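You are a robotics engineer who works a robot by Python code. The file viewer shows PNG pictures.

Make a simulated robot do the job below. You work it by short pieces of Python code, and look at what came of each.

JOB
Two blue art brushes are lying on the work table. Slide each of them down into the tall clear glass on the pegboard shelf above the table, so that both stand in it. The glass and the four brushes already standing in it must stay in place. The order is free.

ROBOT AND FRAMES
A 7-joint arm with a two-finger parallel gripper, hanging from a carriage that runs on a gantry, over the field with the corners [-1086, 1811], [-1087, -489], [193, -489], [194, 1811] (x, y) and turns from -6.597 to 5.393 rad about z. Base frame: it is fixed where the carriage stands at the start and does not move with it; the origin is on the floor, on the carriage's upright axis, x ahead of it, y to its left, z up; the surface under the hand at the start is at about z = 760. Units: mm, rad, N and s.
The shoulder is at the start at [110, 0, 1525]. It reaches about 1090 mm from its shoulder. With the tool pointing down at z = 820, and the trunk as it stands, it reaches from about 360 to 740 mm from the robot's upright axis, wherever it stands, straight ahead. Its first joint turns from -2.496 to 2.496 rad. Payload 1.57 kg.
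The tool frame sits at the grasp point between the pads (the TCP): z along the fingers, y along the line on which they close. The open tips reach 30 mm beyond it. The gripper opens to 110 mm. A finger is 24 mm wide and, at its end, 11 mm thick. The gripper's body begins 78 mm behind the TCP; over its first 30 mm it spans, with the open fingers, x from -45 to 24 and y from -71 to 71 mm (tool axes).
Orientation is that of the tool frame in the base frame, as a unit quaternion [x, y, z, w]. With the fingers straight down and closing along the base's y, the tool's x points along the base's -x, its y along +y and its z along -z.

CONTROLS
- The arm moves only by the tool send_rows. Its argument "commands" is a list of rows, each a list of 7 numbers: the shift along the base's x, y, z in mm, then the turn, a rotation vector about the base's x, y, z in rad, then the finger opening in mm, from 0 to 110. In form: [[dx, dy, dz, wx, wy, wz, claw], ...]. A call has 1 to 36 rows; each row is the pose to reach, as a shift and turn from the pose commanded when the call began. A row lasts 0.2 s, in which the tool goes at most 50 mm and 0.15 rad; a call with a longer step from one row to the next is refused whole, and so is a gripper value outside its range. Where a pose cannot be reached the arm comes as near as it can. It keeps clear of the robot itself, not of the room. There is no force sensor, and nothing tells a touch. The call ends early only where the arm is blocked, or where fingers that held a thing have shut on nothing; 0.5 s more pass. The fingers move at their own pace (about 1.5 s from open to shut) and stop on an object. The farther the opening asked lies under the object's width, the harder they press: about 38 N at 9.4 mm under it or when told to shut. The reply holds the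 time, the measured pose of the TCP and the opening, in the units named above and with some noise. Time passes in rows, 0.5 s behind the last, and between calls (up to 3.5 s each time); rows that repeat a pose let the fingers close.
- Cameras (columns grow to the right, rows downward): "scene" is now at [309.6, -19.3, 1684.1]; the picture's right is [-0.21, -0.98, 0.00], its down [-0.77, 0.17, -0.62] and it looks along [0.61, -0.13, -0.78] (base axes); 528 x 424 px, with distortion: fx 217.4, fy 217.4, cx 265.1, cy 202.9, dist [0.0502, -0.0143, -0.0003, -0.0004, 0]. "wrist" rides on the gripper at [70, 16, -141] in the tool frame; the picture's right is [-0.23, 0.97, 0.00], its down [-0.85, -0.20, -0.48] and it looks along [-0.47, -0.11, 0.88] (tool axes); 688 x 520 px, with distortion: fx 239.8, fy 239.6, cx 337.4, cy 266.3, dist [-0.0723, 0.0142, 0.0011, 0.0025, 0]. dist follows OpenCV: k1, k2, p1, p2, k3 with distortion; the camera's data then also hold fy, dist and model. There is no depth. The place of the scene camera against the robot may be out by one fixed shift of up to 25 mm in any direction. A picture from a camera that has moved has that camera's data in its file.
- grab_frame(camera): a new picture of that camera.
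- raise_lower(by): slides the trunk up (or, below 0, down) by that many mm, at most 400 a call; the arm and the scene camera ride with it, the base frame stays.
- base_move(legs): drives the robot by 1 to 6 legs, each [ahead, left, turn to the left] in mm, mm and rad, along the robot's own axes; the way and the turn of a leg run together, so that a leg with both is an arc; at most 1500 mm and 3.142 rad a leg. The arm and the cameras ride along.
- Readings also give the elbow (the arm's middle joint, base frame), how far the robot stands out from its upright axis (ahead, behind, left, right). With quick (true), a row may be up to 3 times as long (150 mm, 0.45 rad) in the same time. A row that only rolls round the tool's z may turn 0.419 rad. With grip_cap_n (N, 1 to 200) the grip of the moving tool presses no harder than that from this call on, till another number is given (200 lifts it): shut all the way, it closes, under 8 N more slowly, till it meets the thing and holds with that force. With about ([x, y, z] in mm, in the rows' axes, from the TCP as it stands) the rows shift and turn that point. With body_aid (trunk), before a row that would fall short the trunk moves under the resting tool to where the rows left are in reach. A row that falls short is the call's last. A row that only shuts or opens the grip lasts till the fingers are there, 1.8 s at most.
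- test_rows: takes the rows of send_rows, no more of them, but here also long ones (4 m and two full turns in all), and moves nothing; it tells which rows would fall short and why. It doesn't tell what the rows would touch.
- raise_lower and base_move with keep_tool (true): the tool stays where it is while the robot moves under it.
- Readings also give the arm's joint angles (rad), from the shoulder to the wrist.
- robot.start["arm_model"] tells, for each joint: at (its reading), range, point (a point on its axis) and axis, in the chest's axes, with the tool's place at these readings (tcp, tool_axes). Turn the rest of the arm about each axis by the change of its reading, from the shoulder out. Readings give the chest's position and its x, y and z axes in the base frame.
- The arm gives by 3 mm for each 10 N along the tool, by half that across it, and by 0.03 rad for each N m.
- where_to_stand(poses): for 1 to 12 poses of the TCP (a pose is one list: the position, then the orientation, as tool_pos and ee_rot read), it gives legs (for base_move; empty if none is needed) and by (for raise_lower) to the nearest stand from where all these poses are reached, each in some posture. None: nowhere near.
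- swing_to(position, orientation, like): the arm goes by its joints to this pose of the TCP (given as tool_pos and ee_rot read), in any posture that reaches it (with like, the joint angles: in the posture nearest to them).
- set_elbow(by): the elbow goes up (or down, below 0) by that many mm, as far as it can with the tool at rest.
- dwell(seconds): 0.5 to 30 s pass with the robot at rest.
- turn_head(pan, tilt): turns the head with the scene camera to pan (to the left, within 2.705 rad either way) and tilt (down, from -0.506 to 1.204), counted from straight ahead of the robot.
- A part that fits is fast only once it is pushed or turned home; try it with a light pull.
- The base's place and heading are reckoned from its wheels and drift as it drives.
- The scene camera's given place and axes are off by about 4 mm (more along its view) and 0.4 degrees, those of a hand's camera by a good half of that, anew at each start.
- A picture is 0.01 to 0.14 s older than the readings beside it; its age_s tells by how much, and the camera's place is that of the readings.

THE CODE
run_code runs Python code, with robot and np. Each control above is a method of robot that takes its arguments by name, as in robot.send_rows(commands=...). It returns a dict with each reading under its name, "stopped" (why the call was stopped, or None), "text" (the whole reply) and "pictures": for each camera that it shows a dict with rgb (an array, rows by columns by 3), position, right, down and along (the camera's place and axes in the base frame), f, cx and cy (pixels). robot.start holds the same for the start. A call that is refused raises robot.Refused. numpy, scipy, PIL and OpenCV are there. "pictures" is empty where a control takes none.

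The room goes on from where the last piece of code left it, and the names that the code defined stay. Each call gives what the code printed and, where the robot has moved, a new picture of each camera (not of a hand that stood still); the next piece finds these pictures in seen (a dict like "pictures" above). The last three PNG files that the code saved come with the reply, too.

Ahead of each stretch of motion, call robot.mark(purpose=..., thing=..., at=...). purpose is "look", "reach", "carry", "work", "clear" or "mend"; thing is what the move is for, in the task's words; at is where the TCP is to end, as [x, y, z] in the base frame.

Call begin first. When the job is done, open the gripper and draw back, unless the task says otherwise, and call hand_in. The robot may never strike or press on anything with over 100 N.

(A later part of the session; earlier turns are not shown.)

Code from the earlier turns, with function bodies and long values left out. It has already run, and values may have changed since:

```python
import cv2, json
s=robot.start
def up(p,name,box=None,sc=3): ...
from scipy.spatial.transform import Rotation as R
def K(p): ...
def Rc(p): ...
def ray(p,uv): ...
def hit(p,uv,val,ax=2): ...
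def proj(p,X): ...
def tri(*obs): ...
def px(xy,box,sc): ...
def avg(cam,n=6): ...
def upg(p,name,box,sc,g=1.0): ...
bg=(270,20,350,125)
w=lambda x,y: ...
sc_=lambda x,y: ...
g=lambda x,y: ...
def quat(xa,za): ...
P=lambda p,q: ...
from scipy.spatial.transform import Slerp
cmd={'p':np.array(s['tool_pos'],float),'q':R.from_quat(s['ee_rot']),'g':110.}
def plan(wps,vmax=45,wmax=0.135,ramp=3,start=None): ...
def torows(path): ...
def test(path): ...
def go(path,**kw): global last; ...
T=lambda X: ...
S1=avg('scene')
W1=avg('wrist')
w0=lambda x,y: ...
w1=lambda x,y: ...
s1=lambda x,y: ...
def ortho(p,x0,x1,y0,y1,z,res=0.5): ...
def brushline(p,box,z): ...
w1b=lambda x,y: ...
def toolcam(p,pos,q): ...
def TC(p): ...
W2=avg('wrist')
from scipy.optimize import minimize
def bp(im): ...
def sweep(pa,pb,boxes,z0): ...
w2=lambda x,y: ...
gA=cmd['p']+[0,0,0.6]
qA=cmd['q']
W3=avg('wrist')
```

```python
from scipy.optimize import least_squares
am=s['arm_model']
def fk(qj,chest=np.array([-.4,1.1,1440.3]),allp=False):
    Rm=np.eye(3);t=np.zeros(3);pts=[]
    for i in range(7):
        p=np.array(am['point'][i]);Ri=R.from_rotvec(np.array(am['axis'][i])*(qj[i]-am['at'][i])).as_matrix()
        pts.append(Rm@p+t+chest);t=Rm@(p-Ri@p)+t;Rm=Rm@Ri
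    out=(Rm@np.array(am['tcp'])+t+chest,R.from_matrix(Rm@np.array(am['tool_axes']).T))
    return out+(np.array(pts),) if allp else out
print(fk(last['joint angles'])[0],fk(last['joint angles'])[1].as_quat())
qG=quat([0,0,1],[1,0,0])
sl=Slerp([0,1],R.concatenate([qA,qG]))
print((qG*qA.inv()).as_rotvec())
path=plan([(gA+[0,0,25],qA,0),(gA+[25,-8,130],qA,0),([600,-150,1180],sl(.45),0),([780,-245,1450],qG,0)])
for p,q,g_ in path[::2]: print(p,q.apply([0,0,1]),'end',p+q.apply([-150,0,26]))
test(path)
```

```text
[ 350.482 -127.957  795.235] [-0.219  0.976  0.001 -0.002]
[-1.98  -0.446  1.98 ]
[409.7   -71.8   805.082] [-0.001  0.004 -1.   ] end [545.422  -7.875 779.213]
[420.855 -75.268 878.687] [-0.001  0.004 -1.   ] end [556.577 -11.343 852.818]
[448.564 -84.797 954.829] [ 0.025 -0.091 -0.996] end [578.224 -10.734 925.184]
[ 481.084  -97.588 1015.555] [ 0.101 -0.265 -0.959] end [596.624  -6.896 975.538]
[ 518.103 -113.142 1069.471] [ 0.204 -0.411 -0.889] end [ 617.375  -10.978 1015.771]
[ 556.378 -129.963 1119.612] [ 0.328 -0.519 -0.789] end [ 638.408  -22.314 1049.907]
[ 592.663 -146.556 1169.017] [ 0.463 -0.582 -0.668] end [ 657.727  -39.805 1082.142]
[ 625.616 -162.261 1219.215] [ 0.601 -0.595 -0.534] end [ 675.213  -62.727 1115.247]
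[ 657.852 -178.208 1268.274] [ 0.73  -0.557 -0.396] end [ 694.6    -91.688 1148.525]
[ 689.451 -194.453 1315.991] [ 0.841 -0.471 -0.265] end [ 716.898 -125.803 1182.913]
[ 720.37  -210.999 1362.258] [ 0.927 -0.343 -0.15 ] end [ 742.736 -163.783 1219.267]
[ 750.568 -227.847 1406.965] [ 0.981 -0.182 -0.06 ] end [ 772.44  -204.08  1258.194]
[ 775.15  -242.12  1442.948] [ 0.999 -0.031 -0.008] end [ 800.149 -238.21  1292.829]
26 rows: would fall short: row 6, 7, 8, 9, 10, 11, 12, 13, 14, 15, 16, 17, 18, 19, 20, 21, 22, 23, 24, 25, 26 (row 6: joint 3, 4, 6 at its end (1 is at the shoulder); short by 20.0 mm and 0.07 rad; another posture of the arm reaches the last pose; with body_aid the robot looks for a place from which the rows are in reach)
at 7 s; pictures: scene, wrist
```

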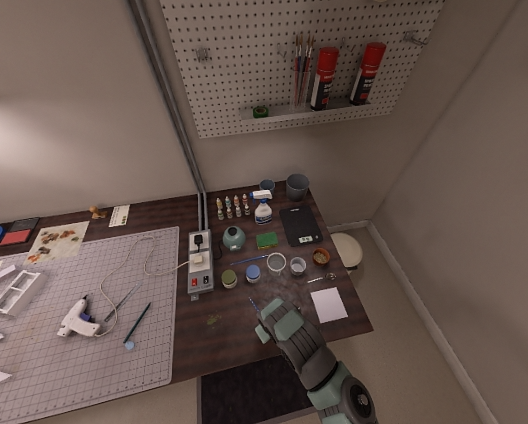

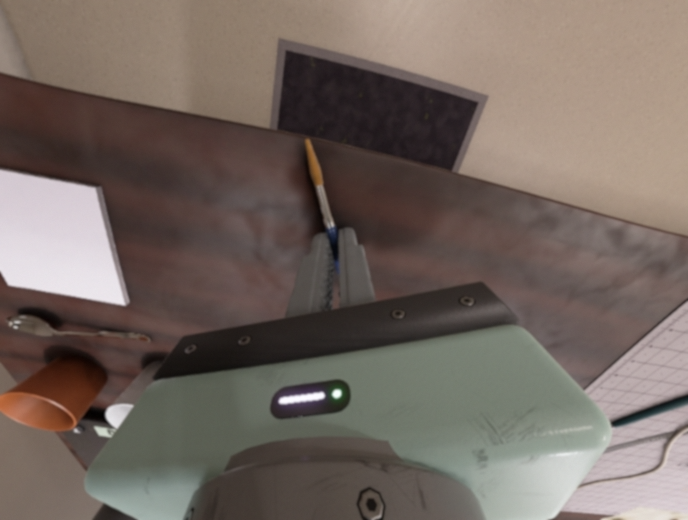

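```python
def carry(gp,q0,end,qe,mid,f1=.12,f2=.5):
    sl=Slerp([0,1],R.concatenate([q0,qe]))
    return plan([(gp+[0,0,25],q0,0),(gp+[20,-6,85],q0,0),(mid[0],sl(f1),0),(mid[1],sl(f2),0),(end,qe,0)])
cands={}
for k,(end,mid) in enumerate([([820,-245,1450],[[540,-140,980],[730,-250,1180]]),([790,-245,1450],[[540,-140,980],[720,-250,1180]]),([820,-245,1450],[[560,-160,980],[760,-300,1160]])]):
    cands[k]=carry(gA,qA,end,qG,mid);test(cands[k])
```

```text
27 rows: would fall short: row 7, 8, 9, 10, 11, 12, 13, 14, 26, 27 (row 7: joint 3, 6 at its end (1 is at the shoulder); short by 23.0 mm and 0.052 rad; another posture of the arm reaches the last pose; with body_aid the robot looks for a place from which the rows are in reach)
27 rows: would fall short: row 7, 8, 9, 10, 11, 12, 13, 14, 27 (row 7: joint 3, 6 at its end (1 is at the shoulder); short by 23.0 mm and 0.052 rad; another posture of the arm reaches the last pose; with body_aid the robot looks for a place from which the rows are in reach)
27 rows: would fall short: row 8, 26, 27 (row 8: joint 3, 6 at its end (1 is at the shoulder); short by 12.0 mm and 0.035 rad; another posture of the arm reaches the last pose; with body_aid the robot looks for a place from which the rows are in reach)
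at 7 s; pictures: scene, wrist
```

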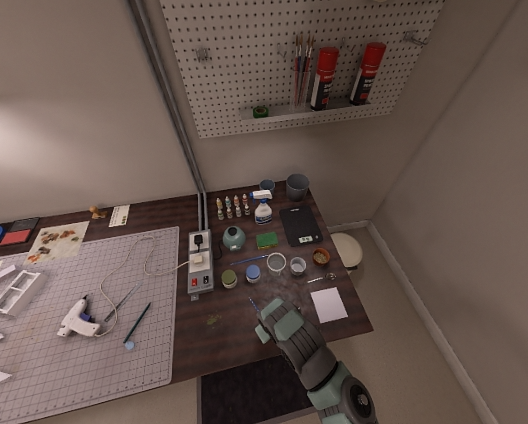

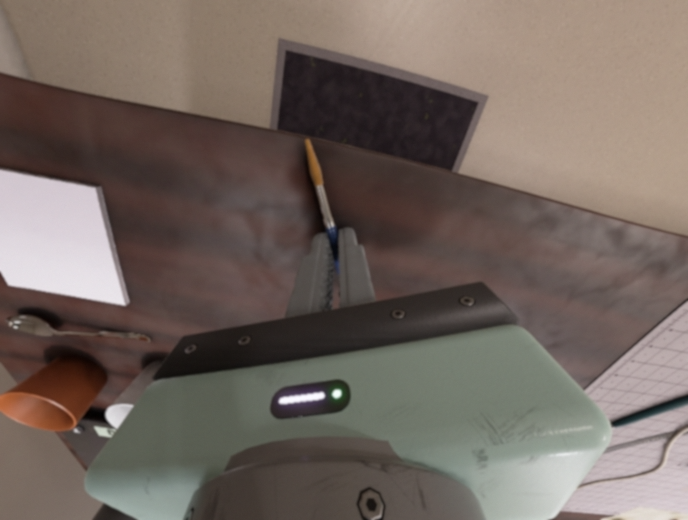

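```python
chest=np.array([-.4,1.1,1440.3])
lo,hi=np.array(am['range']).T
def rot(ax,a):
    c,s_=np.cos(a),np.sin(a)
    return np.array({'x':[[1,0,0],[0,c,-s_],[0,s_,c]],'y':[[c,0,s_],[0,1,0],[-s_,0,c]],'z':[[c,-s_,0],[s_,c,0],[0,0,1]]}[ax])
Rtool=np.eye(3)
def fk(q,ch=None):
    p=(chest if ch is None else ch)+[110,0,85.];M=rot('z',-q[0]);pts=[p]
    seq=[(85,'y',-q[1]),(65,'y',-q[1]),(65,'y',-q[1]),(65,'x',-q[2]),(65,'x',-q[2])]+[(65,'y',-q[3])]*4+[(65,'z',-q[4]),(60,'y',-q[5]),(65,'y',-q[5]),(65,'y',-q[5]),(60,'z',-q[6]),(173,'z',0)]
    for l,ax,a in seq:
        p=p-M[:,2]*l;pts.append(p);M=M@rot(ax,a)
    return p,M@Rtool,np.array(pts)
Rtool=np.round(fk(am['at'])[1].T@np.array(am['tool_axes']).T);print(Rtool)
for qj in (am['at'],last['joint angles'],[0.33, 0.003, 0.569, 0.623, 1.3, -0.639, 0.113]):
    a=fk(qj);print(a[0],R.from_matrix(a[1]).as_quat(),a[2][9])
mult=np.array([1,3,2,4,1,3,1.])
def ik(p,q,q0,ch=None):
    def f(x):
        a=fk(x,ch);return np.r_[a[0]-p,300*(R.from_matrix(a[1])*q.inv()).as_rotvec(),3*(x-q0)*mult,1.2*((x-(lo+hi)/2)/((hi-lo)/2))**3]
    r=least_squares(f,np.clip(q0,lo+1e-4,hi-1e-4),bounds=(lo,hi));return r.x,np.linalg.norm(r.fun[:6])
def simulate(path,q0,ch=None,every=2):
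    q0=np.array(q0)
    for i,(p,q,_) in enumerate(path):
        q0,e=ik(p,q,q0,ch)
        if i%every==0 or i==len(path)-1: print(i+1,p.round(),q0,round(e,1))
    return q0
qe=simulate(cands[2],last['joint angles'])
```

```text
[[-1.  0.  0.]
 [ 0.  1. -0.]
 [-0. -0. -1.]]
[ 717.296 -321.788 1000.921] [-0.  1.  0. -0.] [ 529.137 -221.176 1324.293]
[408.48  -69.858 792.568] [-0.219  0.976  0.001 -0.002] [ 213.176 -164.269 1090.34 ]
[405.746 -75.594 880.419] [-0.214  0.977 -0.002  0.001] [ 218.048 -187.67  1141.913]
1 [410. -72. 805.] [ 0.095 -0.047  0.517  0.549  1.05  -0.584  0.002] 0.0
3 [429. -78. 875.] [ 0.24   0.011  0.533  0.59   1.227 -0.648  0.054] 0.0
5 [ 488. -111.  931.] [ 0.149  0.075  0.576  0.569  1.272 -0.681 -0.046] 0.0
7 [ 552. -155.  974.] [-0.009  0.117  0.628  0.508  1.203 -0.681 -0.277] 2.2
9 [ 611. -197. 1020.] [-0.115  0.144  0.628  0.475  0.964 -0.681 -0.592] 5.4
11 [ 670. -242. 1063.] [-0.182  0.173  0.583  0.441  0.634 -0.661 -0.965] 0.0
13 [ 722. -280. 1106.] [-0.194  0.196  0.535  0.412  0.385 -0.6   -1.295] 0.0
15 [ 756. -300. 1152.] [-0.151  0.205  0.502  0.412  0.268 -0.541 -1.54 ] 0.0
17 [ 775. -300. 1201.] [-0.073  0.202  0.481  0.438  0.247 -0.495 -1.742] 0.0
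19 [ 791. -298. 1253.] [ 0.014  0.207  0.461  0.453  0.289 -0.44  -1.977] 0.0
21 [ 805. -292. 1306.] [ 0.099  0.223  0.442  0.456  0.41  -0.385 -2.261] 0.0
23 [ 814. -280. 1362.] [ 0.173  0.25   0.422  0.449  0.616 -0.344 -2.609] 0.0
25 [ 819. -259. 1420.] [ 0.215  0.287  0.414  0.43   0.897 -0.327 -3.002] 0.1
27 [ 820. -245. 1450.] [ 0.116  0.286  0.538  0.428  1.054 -0.306 -3.002] 23.4
at 7 s; pictures: none, as the robot has not moved
```

```python
def qup(h,tilt=0,roll=0):
    h=np.radians(h);q=quat([0,0,1],[np.cos(h),np.sin(h),0])
    return q*R.from_rotvec([0,-np.radians(tilt),0])*R.from_rotvec([0,0,np.radians(roll)])
qj0=np.array(last['joint angles'])
l1=gA+[0,0,25];l2=gA+[22,4,80]
qj1,_=ik(l2,qA,qj0)
endp=np.array([810,70,1430.]);qE=qup(-25)
qj2,e=ik(endp,qE,np.array([-.5,.25,.35,.43,.6,-.35,-2.5]));print(qj1,qj2,e)
wps=[(l1,qA,0),(l2,qA,0)]
for t in (.2,.4,.6,.8):
    a=fk(qj1+(qj2-qj1)*t);wps.append((a[0],R.from_matrix(a[1]),0))
wps.append((endp,qE,0))
path=plan(wps,vmax=47,wmax=.14)
for p,q,g_ in path[::2]: print(p.round(),q.apply([0,0,1]),'end',(p+q.apply([-150,0,26])).round())
simulate(path,qj0,every=3)
test(path);
```

```text
[ 0.193  0.007  0.54   0.586  1.225 -0.64   0.084] [-0.797  0.261  0.515  0.442 -0.29  -0.508 -2.44 ] 0.055689305423102686
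[410. -72. 805.] [-0.001  0.004 -1.   ] end [545.  -8. 780.]
[435. -68. 873.] [ 0.007 -0.004 -1.   ] end [570.  -2. 848.]
[496. -79. 904.] [ 0.137 -0.103 -0.985] end [616.  12. 885.]
[567. -92. 929.] [ 0.282 -0.17  -0.944] end [667.  21. 911.]
[628. -91. 969.] [ 0.412 -0.242 -0.878] end [706.  37. 941.]
[ 684.  -84. 1021.] [ 0.542 -0.286 -0.79 ] end [739.  51. 978.]
[ 732.  -71. 1079.] [ 0.653 -0.329 -0.682] end [ 769.   60. 1012.]
[ 772.  -49. 1144.] [ 0.751 -0.354 -0.557] end [ 796.   70. 1053.]
[ 800.  -24. 1213.] [ 0.823 -0.379 -0.423] end [ 817.   73. 1097.]
[ 818.    7. 1286.] [ 0.877 -0.391 -0.278] end [ 834.   73. 1150.]
[ 818.   38. 1358.] [ 0.898 -0.416 -0.14 ] end [ 838.   67. 1210.]
[ 812.   64. 1418.] [ 0.905 -0.424 -0.023] end [ 835.   60. 1268.]
1 [410. -72. 805.] [ 0.097 -0.047  0.518  0.549  1.051 -0.584  0.003] 0.0
4 [462. -72. 892.] [ 0.17   0.024  0.541  0.596  1.18  -0.648  0.002] 0.0
7 [567. -92. 929.] [ 0.007  0.054  0.541  0.559  0.955 -0.617 -0.37 ] 0.0
10 [657. -88. 994.] [-0.146  0.088  0.536  0.538  0.73  -0.604 -0.709] 0.0
13 [ 732.  -71. 1079.] [-0.274  0.124  0.527  0.518  0.509 -0.584 -1.079] 0.0
16 [ 787.  -37. 1178.] [-0.408  0.162  0.516  0.499  0.284 -0.562 -1.464] 0.0
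19 [ 818.    7. 1286.] [-0.575  0.205  0.509  0.472  0.028 -0.54  -1.875] 0.0
22 [ 816.   54. 1394.] [-0.742  0.248  0.505  0.449 -0.232 -0.519 -2.303] 0.0
24 [ 810.   70. 1430.] [-0.774  0.264  0.484  0.446 -0.329 -0.508 -2.466] 0.0
24 rows: every row is in reach
at 7 s; pictures: scene, wrist
```

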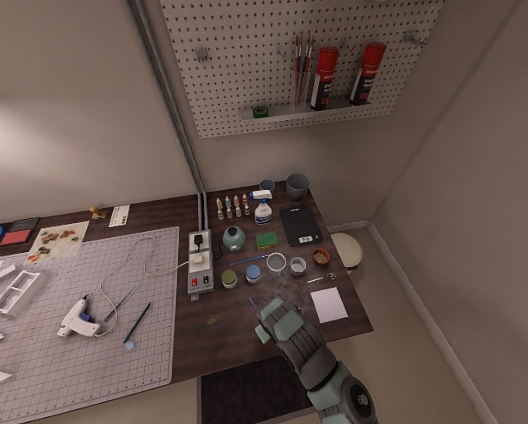

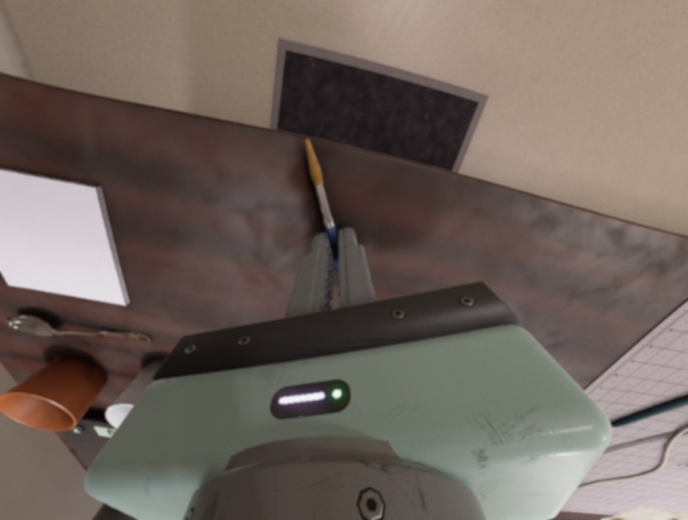

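```python
robot.mark(purpose="carry",thing="the first blue art brush, to the tall clear glass",at=[1048,-298,1530])
r=go(path)
S4=avg('scene');W4=avg('wrist');r4=last
upg(W4,'a.png',(240,80,520,320),5,1.3)
upg(S4,'b.png',(120,0,420,240),5,1.4)
```

```text
clock: 12.3
tool_pos: [810.6, 72.1, 1429.6]
ee_rot: [0.69, -0.151, 0.691, 0.153]
gripper_width: 8.2
joint angles: [-0.815, 0.262, 0.525, 0.438, -0.284, -0.506, -2.436]
elbow: [454.6, 85.9, 1271.0]
joints allow a turn about the tool's z of: [5.76, -0.524]
trunk travel left (down, up): [-458.0, 137.0]
robot x, y, heading: [1.3, -0.7, -0.005]
stands out: [845.0, 140.0, 245.0, 109.0]
chest position: [0.1, 0.1, 1438.5]
chest axes: [[1.0, 0.0004, 0.0001], [-0.0004, 1.0, 0.0001], [-0.0001, -0.0001, 1.0]]
head pan, tilt: [-0.211, 0.902]
err [ 0.6  2.1 -0.4] [-0.003 -0.001  0.003]
at 12 s; pictures: scene, wrist, a.png, b.png
```

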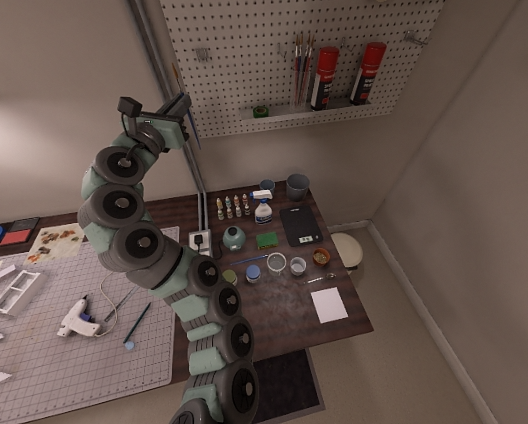

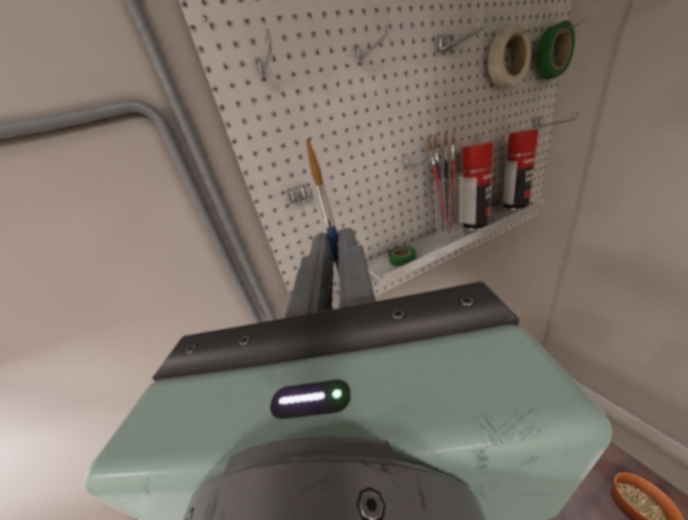

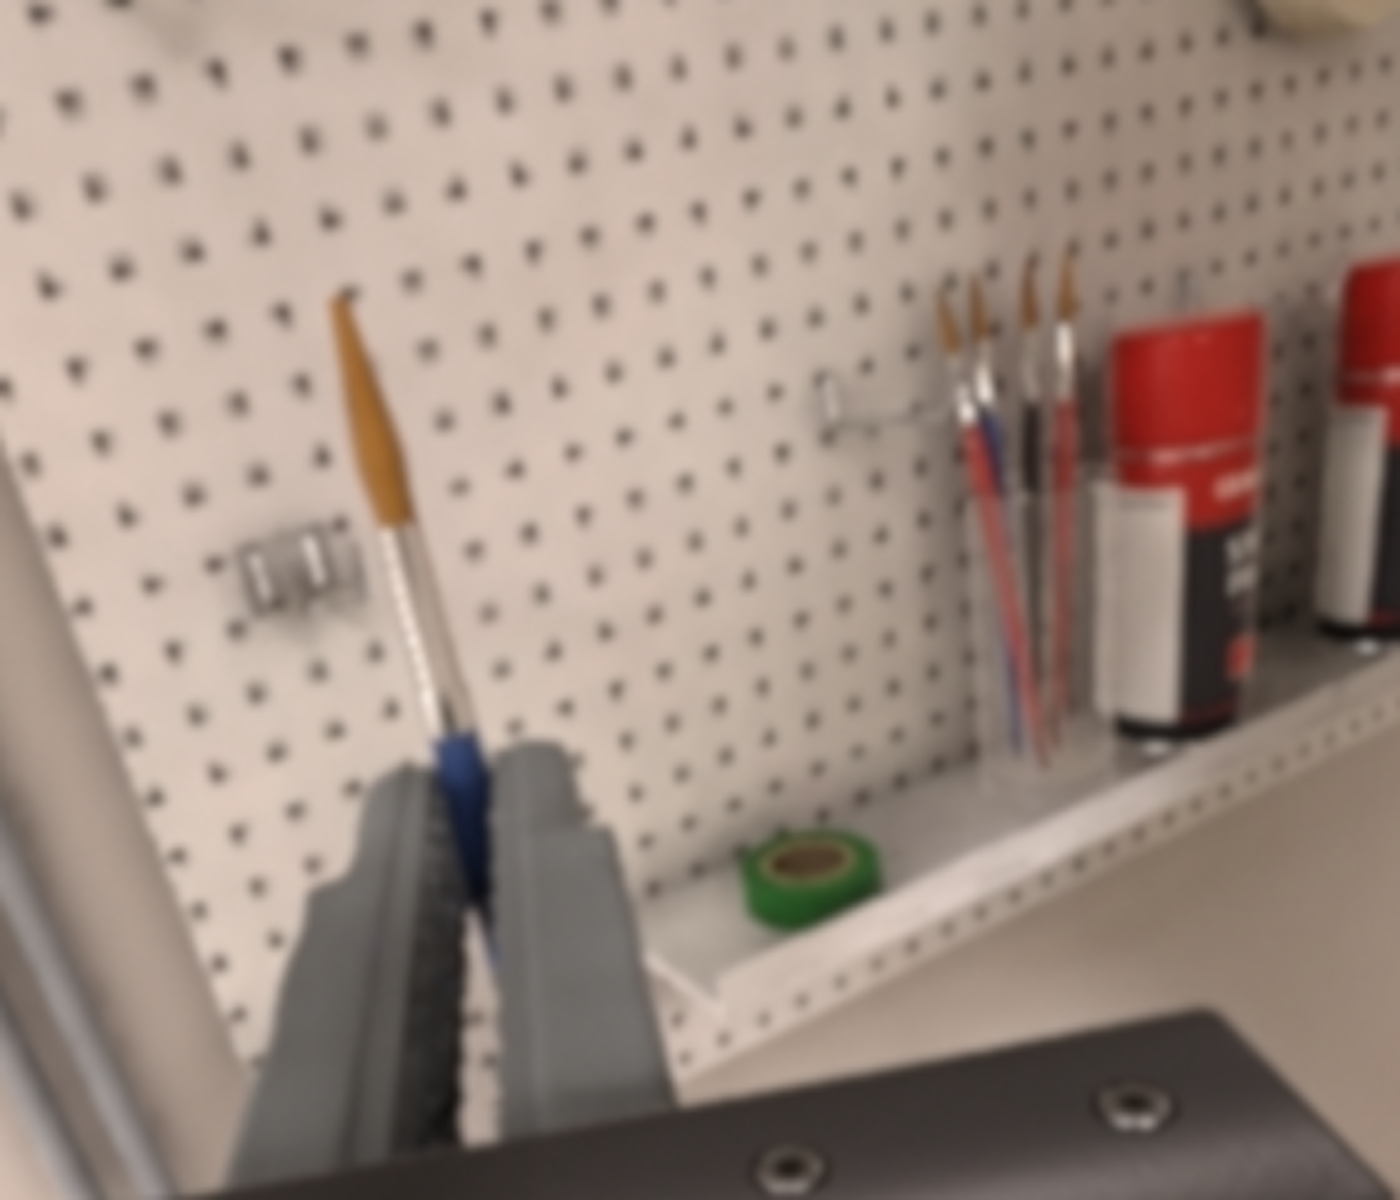

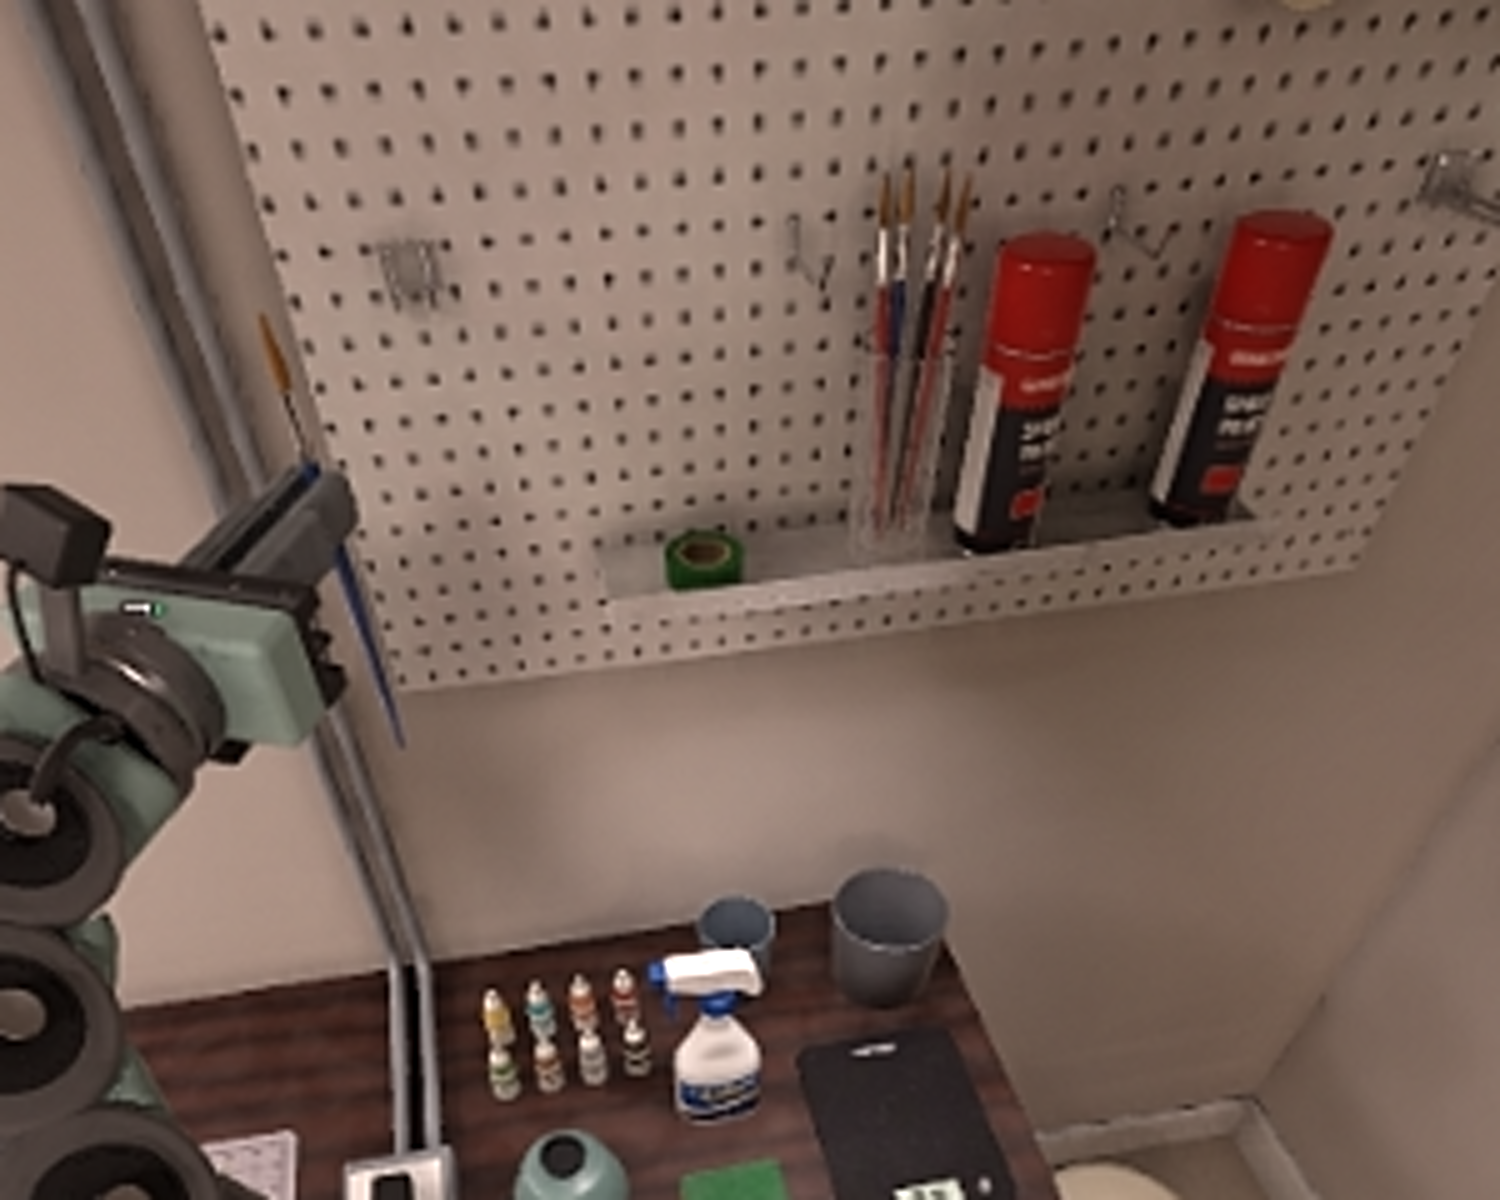

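```python
from scipy import ndimage as ndi
def holes(p,s1=1.0,s2=3.5,thr=.12):
    g_=np.log(p['rgbf'].mean(2)+3);d=ndi.gaussian_filter(g_,s2)-ndi.gaussian_filter(g_,s1)
    mx=(d==ndi.maximum_filter(d,5))&(d>thr);out=[]
    for y,x in zip(*np.nonzero(mx)):
        if 2<y<d.shape[0]-3 and 2<x<d.shape[1]-3:
            dxx=d[y,x+1]-2*d[y,x]+d[y,x-1];dyy=d[y+1,x]-2*d[y,x]+d[y-1,x];dxy=(d[y+1,x+1]+d[y-1,x-1]-d[y+1,x-1]-d[y-1,x+1])/4
            if (dxx*dyy-dxy**2)/(dxx+dyy)**2>0.19:
                o=-np.linalg.solve([[dxx,dxy],[dxy,dyy]],[(d[y,x+1]-d[y,x-1])/2,(d[y+1,x]-d[y-1,x])/2]);out.append([x+o[0],y+o[1]])
    return np.array(out)
def adj(p,v):
    t=dict(p);Rr=R.from_rotvec(v[3:6]);t['position']=p['position']+v[:3]
    for k in('right','down','along'):t[k]=Rr.apply(p[k])
    return t
def gridfit(p,uv0,X0,pitch=25.,**kw):
    """uv0: pixel of reference hole; returns matches (i,j),uv"""
    H=holes(p,**kw);uv0=H[np.argmin(np.linalg.norm(H-uv0,axis=1))];O=hit(p,uv0,X0,0);v=np.zeros(6)
    for rad in (2,3,5,8,12,24,24):
        ij=np.array([(i,j) for i in range(-min(rad,21),min(rad,12)+1) for j in range(-min(rad,13),rad+1)])
        G=O+np.c_[np.zeros(len(ij)),ij*pitch]
        c=(G-p['position'])@Rc(p);ok=(c[:,2]>50)&(np.hypot(c[:,0],c[:,1])/c[:,2]<1.6);ij=ij[ok];G=G[ok]
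        uv=proj(adj(p,v),G);D=np.linalg.norm(uv[:,None]-H[None],axis=2);k=D.argmin(1);ok=D.min(1)<(2.5 if rad<20 else 1.2)
        r=least_squares(lambda v:np.r_[(proj(adj(p,v),G[ok])-H[k[ok]]).ravel(),v[:3]/50,v[3:]*60],v,loss='soft_l1',f_scale=.4);v=r.x
    print('n',ok.sum(),'rms',np.sqrt(np.mean(r.fun[:-6]**2)).round(2),'O',O,'v',v[:3],np.degrees(v[3:]))
    return ij[ok],H[k[ok]]
# reference hole: left of the small hook's top hole
mS1=gridfit(S1,px((13,293),bg,12),1140,s1=.8,s2=2.5,thr=.06)
mS4=gridfit(S4,px((13,290),bg,12),1140,s1=.8,s2=2.5,thr=.06)
mW4=gridfit(W4,px((777,390),(240,80),5),1120,thr=.05)
upg(W4,'a.png',(395,115,505,250),9,1.5)
upg(W4,'b.png',(330,0,610,110),5,1.5)
```

```text
n 425 rms 0.18 O [1140.    -217.096 1436.977] v [-2.503 -3.838  3.557] [0.196 0.143 0.231]
n 424 rms 0.17 O [1140.    -216.947 1436.556] v [-2.528 -3.791  3.278] [0.198 0.136 0.227]
n 444 rms 0.24 O [1120.    -207.29  1436.774] v [-8.122  5.675  4.039] [0.186 0.227 0.014]
at 12 s; pictures: a.png, b.png
```

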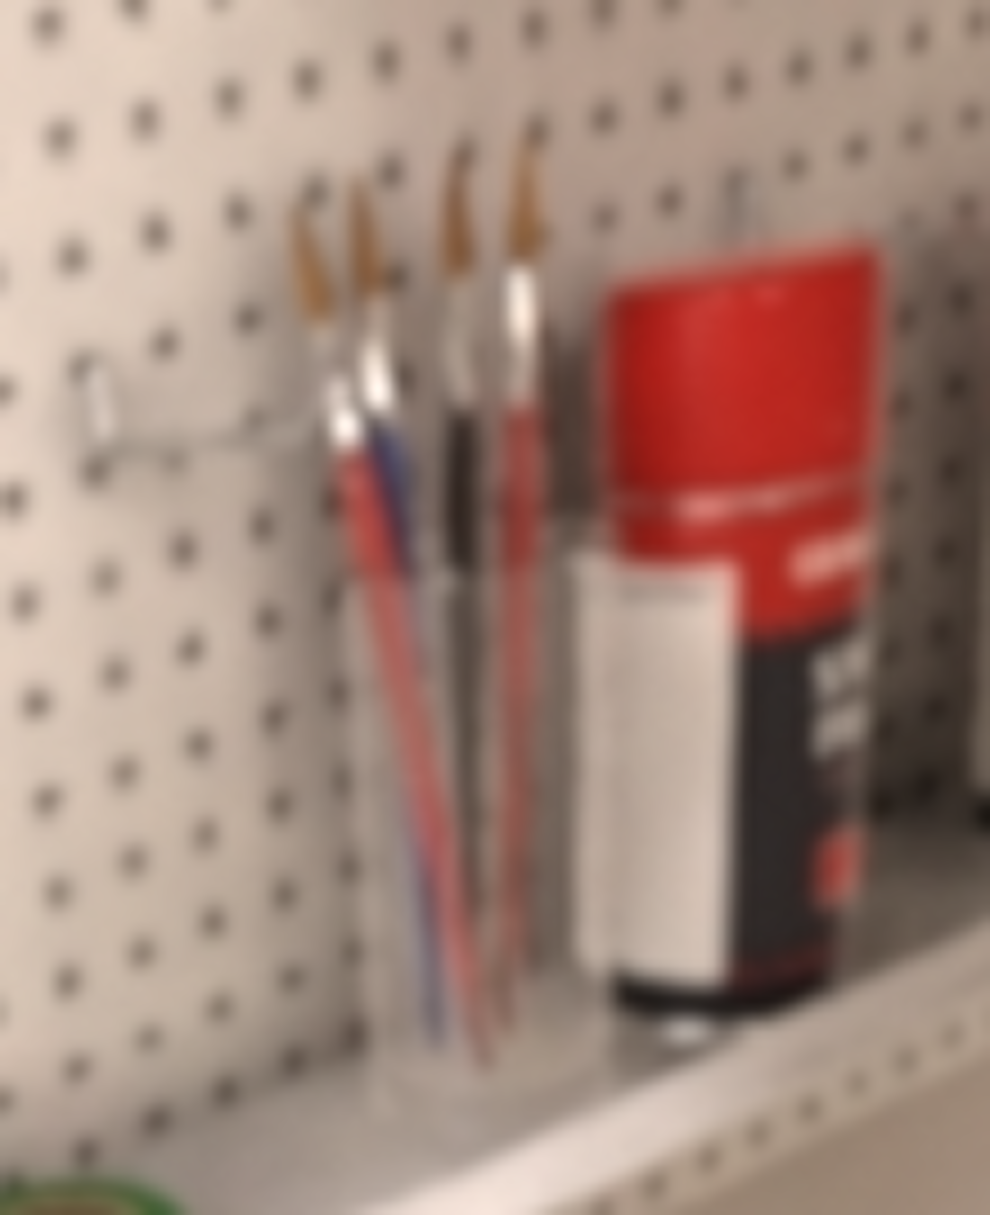

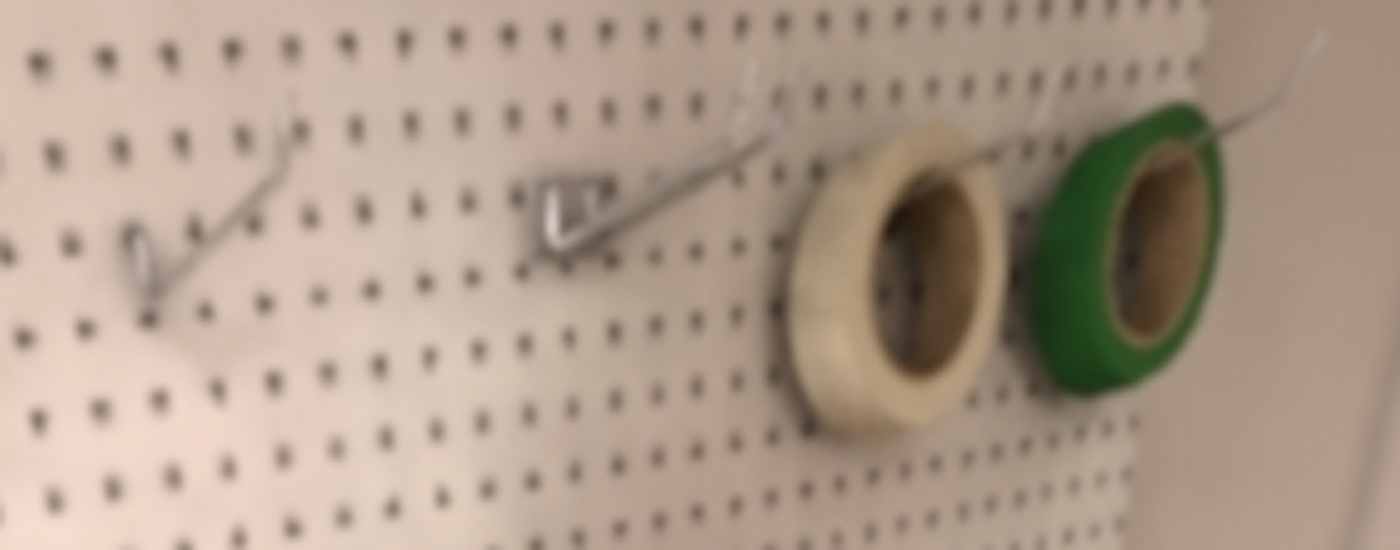

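```python
def regis(p,m,O,pitch):
    G=O+np.c_[np.zeros(len(m[0])),m[0]*pitch]
    r=least_squares(lambda v:(proj(adj(p,v),G)-m[1]).ravel(),np.zeros(6),loss='soft_l1',f_scale=.4)
    print('reg',r.x[:3],np.degrees(r.x[3:]));return adj(p,r.x)
O=np.array([1135.3,-218.3,1431.6]);pitch=25.4
S1r=regis(S1,mS1,O,pitch);W4r=regis(W4,mW4,O,pitch);S4r=regis(S4,mS4,O,pitch)
g=lambda x,y:(S1r,px((x,y),bg,12));w4=lambda x,y:(W4r,px((x,y),(395,115),9))
feat={'tip1':((328,170),(295,205)),'tip2':((383,155),(357,178)),'tip3':((476,160),(455,148)),'tip4':((527,175),(527,135)),
'fer1':((317,448),(350,448)),'fer2':((355,432),(383,420)),'fer3':((435,437),(460,408)),'fer4':((472,450),(522,405)),
'end1':((308,1055),(490,1068)),'end4':((362,1035),(505,1030)),'rim':((380,590),(468,555)),'bot':((322,1065),(492,1075)),'can':((713,360),(743,272))}
for n,(a,b) in feat.items(): print(n,tri(g(*a),w4(*b)))
w4b=lambda x,y:(W4r,px((x,y),(330,0),5))
for n,base,pts in [('hook1',(150,297),[(283,172),(293,100)]),('dbl a',(558,245),[(738,138),(752,65)]),('dbl b',(597,240),[(778,133),(797,65)]),('tape',(860,435),[(1000,260)])]:
    b=hit(*w4b(*base),O[0]-3,0);print(n,b,[hit(*w4b(*x),b[1],1) for x in pts])
b=hit(*w4(105,450),O[0]-3,0);print('small',b,hit(*w4(290,435),b[1],1),hit(*g(165,455),b[1],1),hit(*g(195,380),b[1],1))
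```

```text
reg [-20.53   -1.999   2.271] [0.197 0.147 0.235]
reg [-0.057 -0.043 -0.084] [0.186 0.229 0.014]
reg [-20.556  -2.099   2.399] [0.199 0.14  0.23 ]
tip1 (array([1123.487, -301.864, 1456.605]), [0.4, 0.4])
tip2 (array([1116.312, -314.668, 1460.206]), [1.1, 1.1])
tip3 (array([1106.204, -336.818, 1461.215]), [0.1, 0.1])
tip4 (array([1093.232, -346.461, 1460.929]), [0.1, 0.1])
fer1 (array([1108.41 , -300.946, 1398.631]), [0.4, 0.4])
fer2 (array([1107.158, -311.192, 1402.602]), [0.9, 0.9])
fer3 (array([1104.677, -334.423, 1400.33 ]), [0.8, 0.8])
fer4 (array([1091.86 , -341.255, 1400.056]), [0.1, 0.1])
end1 (array([1074.022, -306.498, 1238.321]), [0.8, 0.8])
end4 (array([1090.519, -330.53 , 1235.253]), [0.7, 0.7])
rim (array([1087.303, -317.077, 1369.202]), [0.5, 0.5])
bot (array([1080.196, -313.983, 1231.349]), [0.3, 0.3])
can (array([1078.904, -403.011, 1419.322]), [1.0, 1.0])
hook1 [1132.3   -168.329 1615.503] [array([1049.416, -168.329, 1620.872]), array([1041.108, -168.329, 1634.791])]
dbl a [1132.3   -363.152 1616.281] [array([1050.383, -363.152, 1620.226]), array([1045.564, -363.152, 1638.121])]
dbl b [1132.3   -384.881 1616.547] [array([1051.384, -384.881, 1621.097]), array([1045.034, -384.881, 1637.233])]
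tape [1132.3   -557.848 1526.968] [array([1073.439, -557.848, 1579.268])]
small [1132.3   -245.174 1411.533] [1068.689 -245.174 1414.852] [1069.52  -245.174 1413.53 ] [1045.682 -245.174 1437.734]
at 12 s; pictures: none, as the robot has not moved
```

```python
robot.mark(purpose="carry",thing="the first blue art brush, to the tall clear glass",at=[1045,-300,1530])
r=robot.base_move(legs=[[150,-240,0]]);print(r['text']);last=r;r5=r
S5=avg('scene',8);W5=avg('wrist',8)
upg(W5,'a.png',(290,110,500,320),6,1.4)
upg(S5,'b.png',(80,0,330,200),6,1.5)
```

```text
clock: 14.1
tool_pos: [965.1, -166.0, 1429.8]
ee_rot: [0.689, -0.149, 0.693, 0.151]
gripper_width: 8.2
joint angles: [-0.815, 0.26, 0.525, 0.438, -0.284, -0.506, -2.433]
elbow: [608.2, -152.2, 1267.2]
trunk travel left (down, up): [-457.0, 138.0]
robot x, y, heading: [152.9, -241.0, 0.002]
stands out: [846.0, 140.0, 244.0, 109.0]
chest position: [153.8, -240.9, 1439.9]
chest axes: [[1.0, 0.0034, 0.0004], [-0.0034, 1.0, -0.0006], [-0.0004, 0.0006, 1.0]]
head pan, tilt: [-0.213, 0.902]
at 14 s; pictures: scene, wrist, a.png, b.png
```

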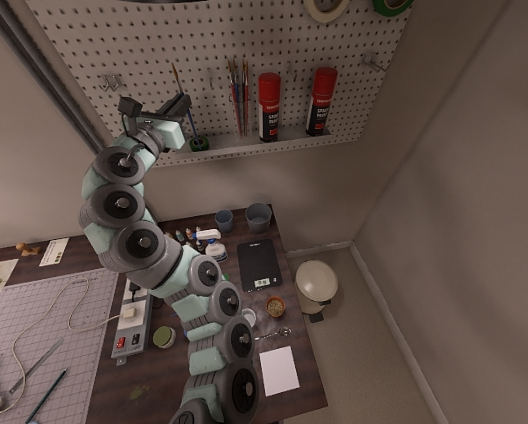

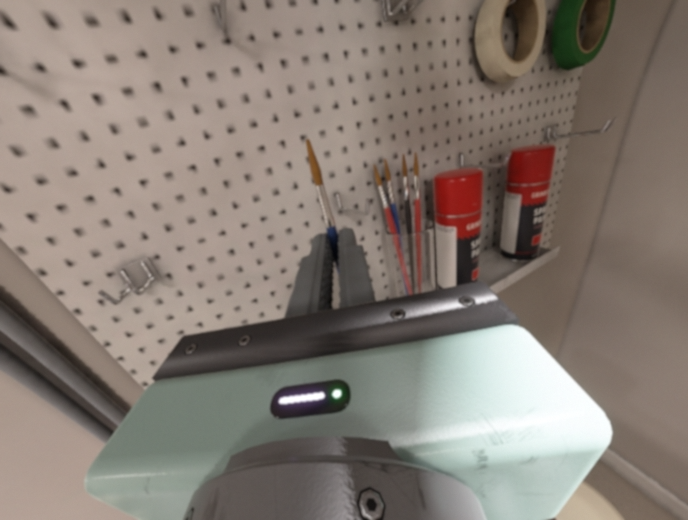

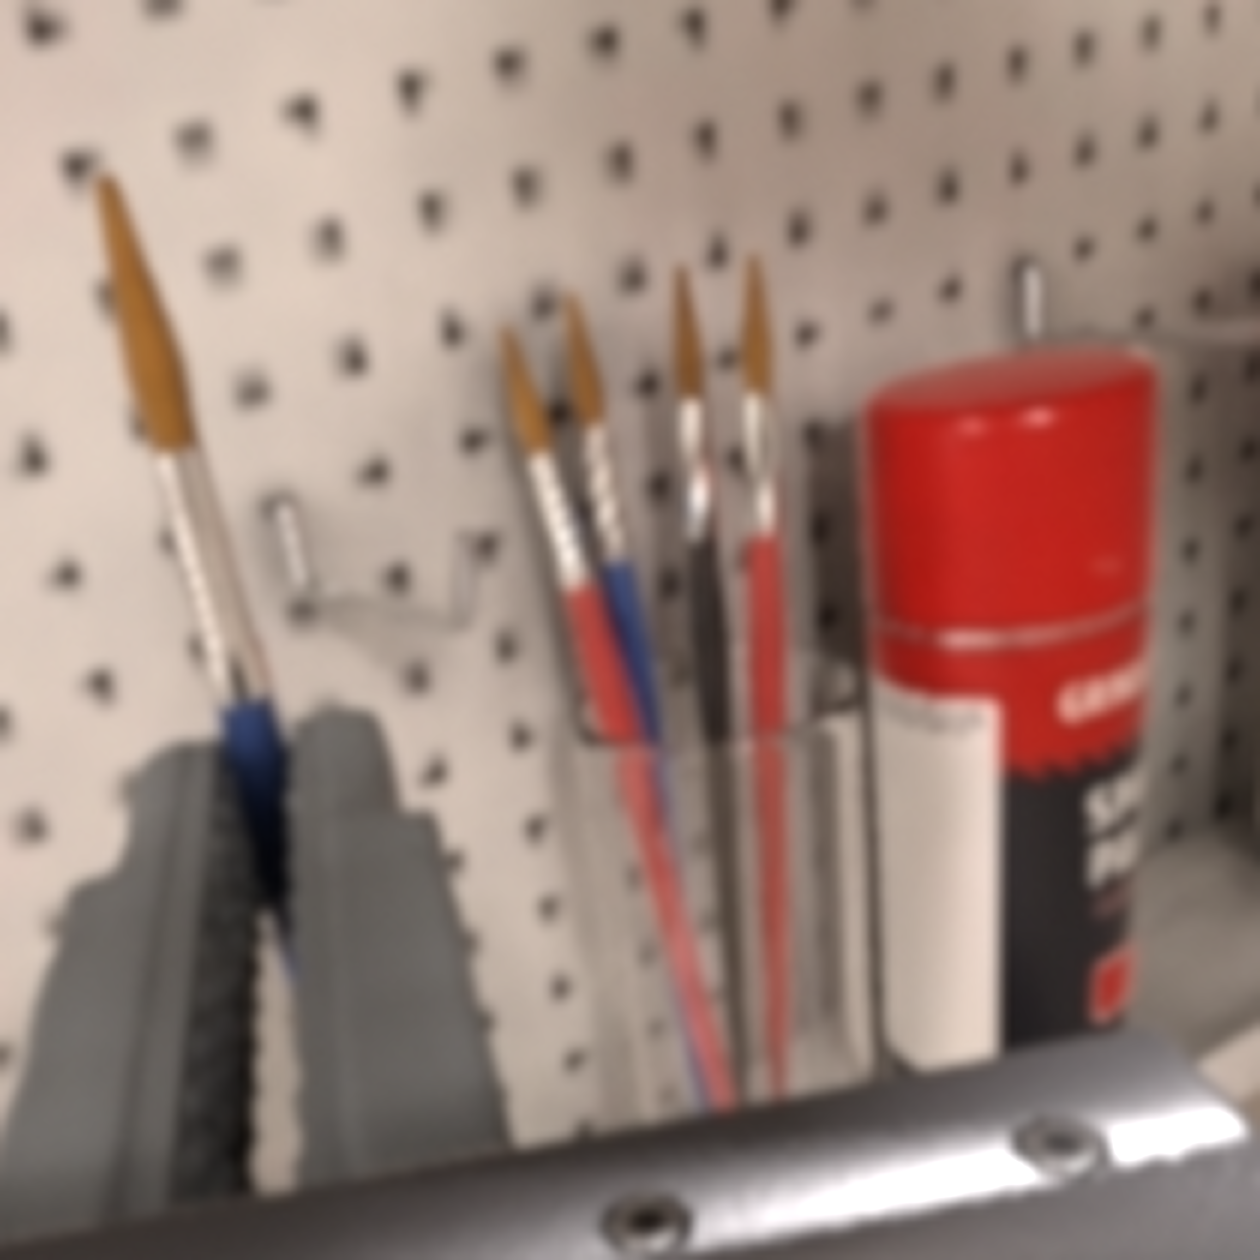

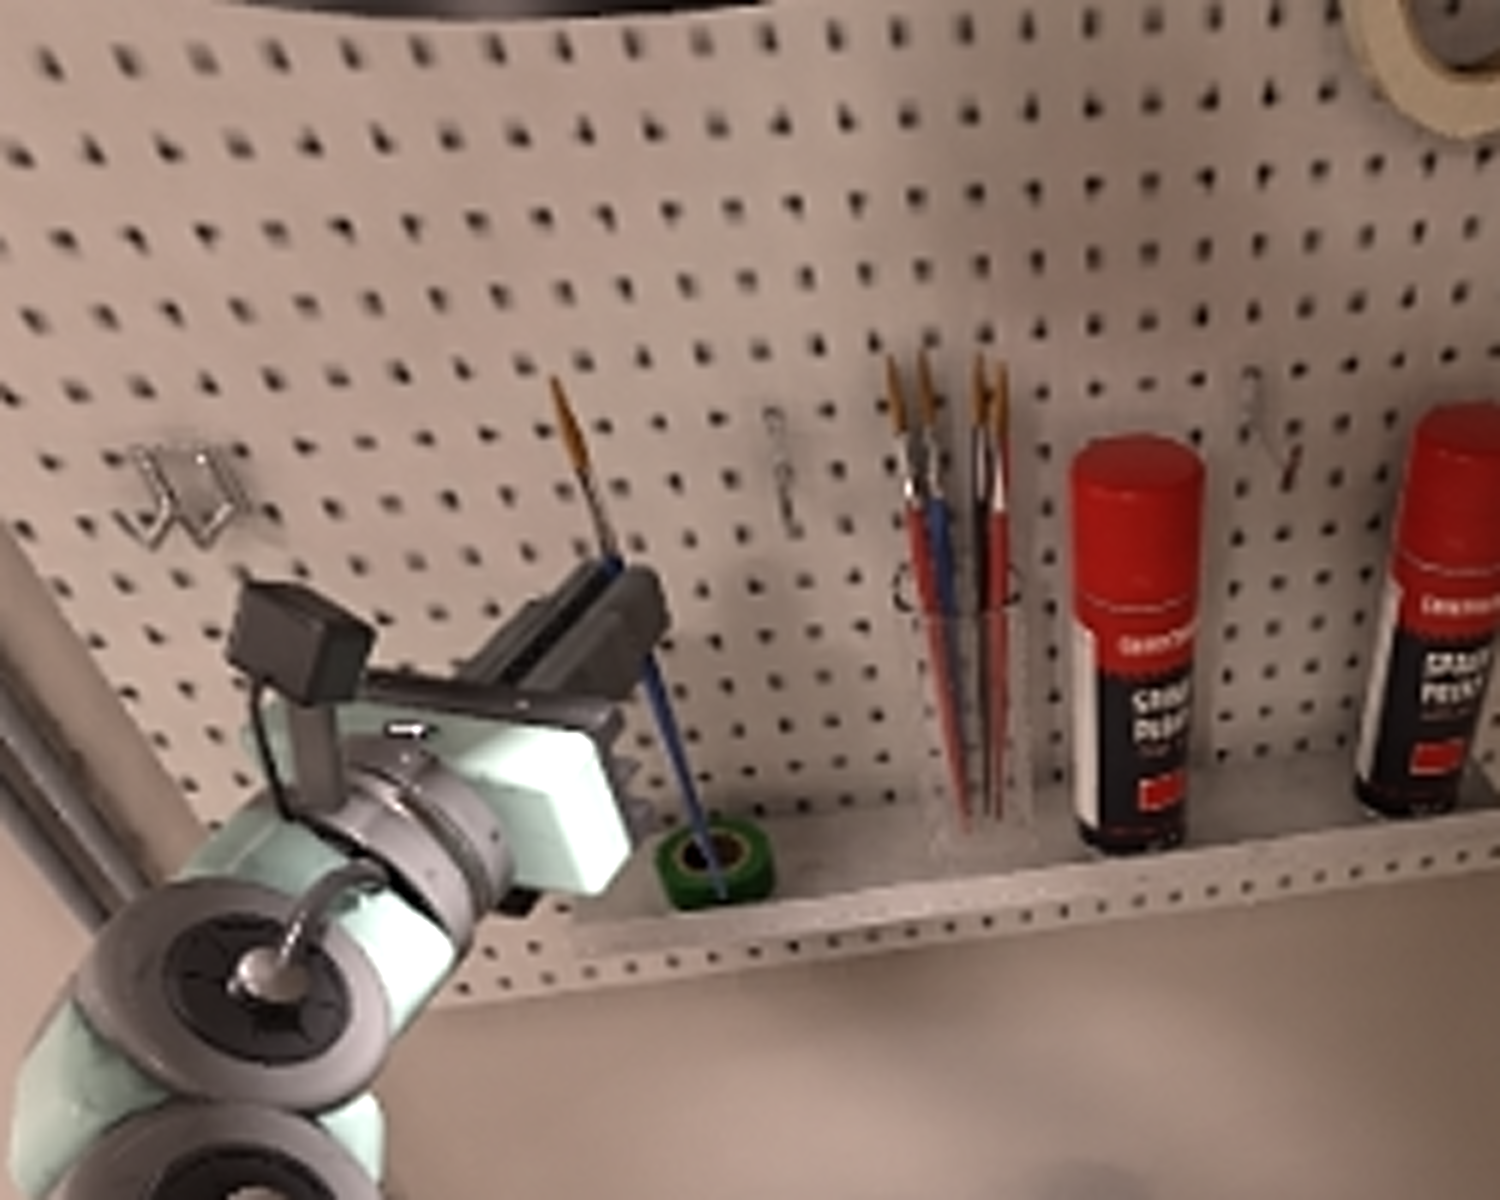

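```python
cmd.update(p=np.array(r5['tool_pos']),q=R.from_quat(r5['ee_rot']))
robot.mark(purpose="look",thing="the space above the tall clear glass",at=list(r5['tool_pos']))
r=robot.turn_head(pan=-0.05,tilt=0.55);print(r['text'])
S6=avg('scene',8)
upg(S6,'a.png',(0,0,528,424),3,1.4)
```

```text
clock: 15.3
tool_pos: [964.3, -166.7, 1429.8]
ee_rot: [0.69, -0.15, 0.692, 0.151]
gripper_width: 8.2
joint angles: [-0.815, 0.26, 0.525, 0.438, -0.284, -0.506, -2.433]
elbow: [608.2, -152.2, 1267.2]
trunk travel left (down, up): [-457.0, 138.0]
robot x, y, heading: [152.9, -240.9, 0.002]
stands out: [845.0, 140.0, 245.0, 107.0]
chest position: [153.1, -241.5, 1439.5]
chest axes: [[1.0, 0.0034, 0.0], [-0.0034, 1.0, 0.0], [0.0, 0.0, 1.0]]
head pan, tilt: [-0.052, 0.55]
at 15 s; pictures: scene, wrist, a.png
```

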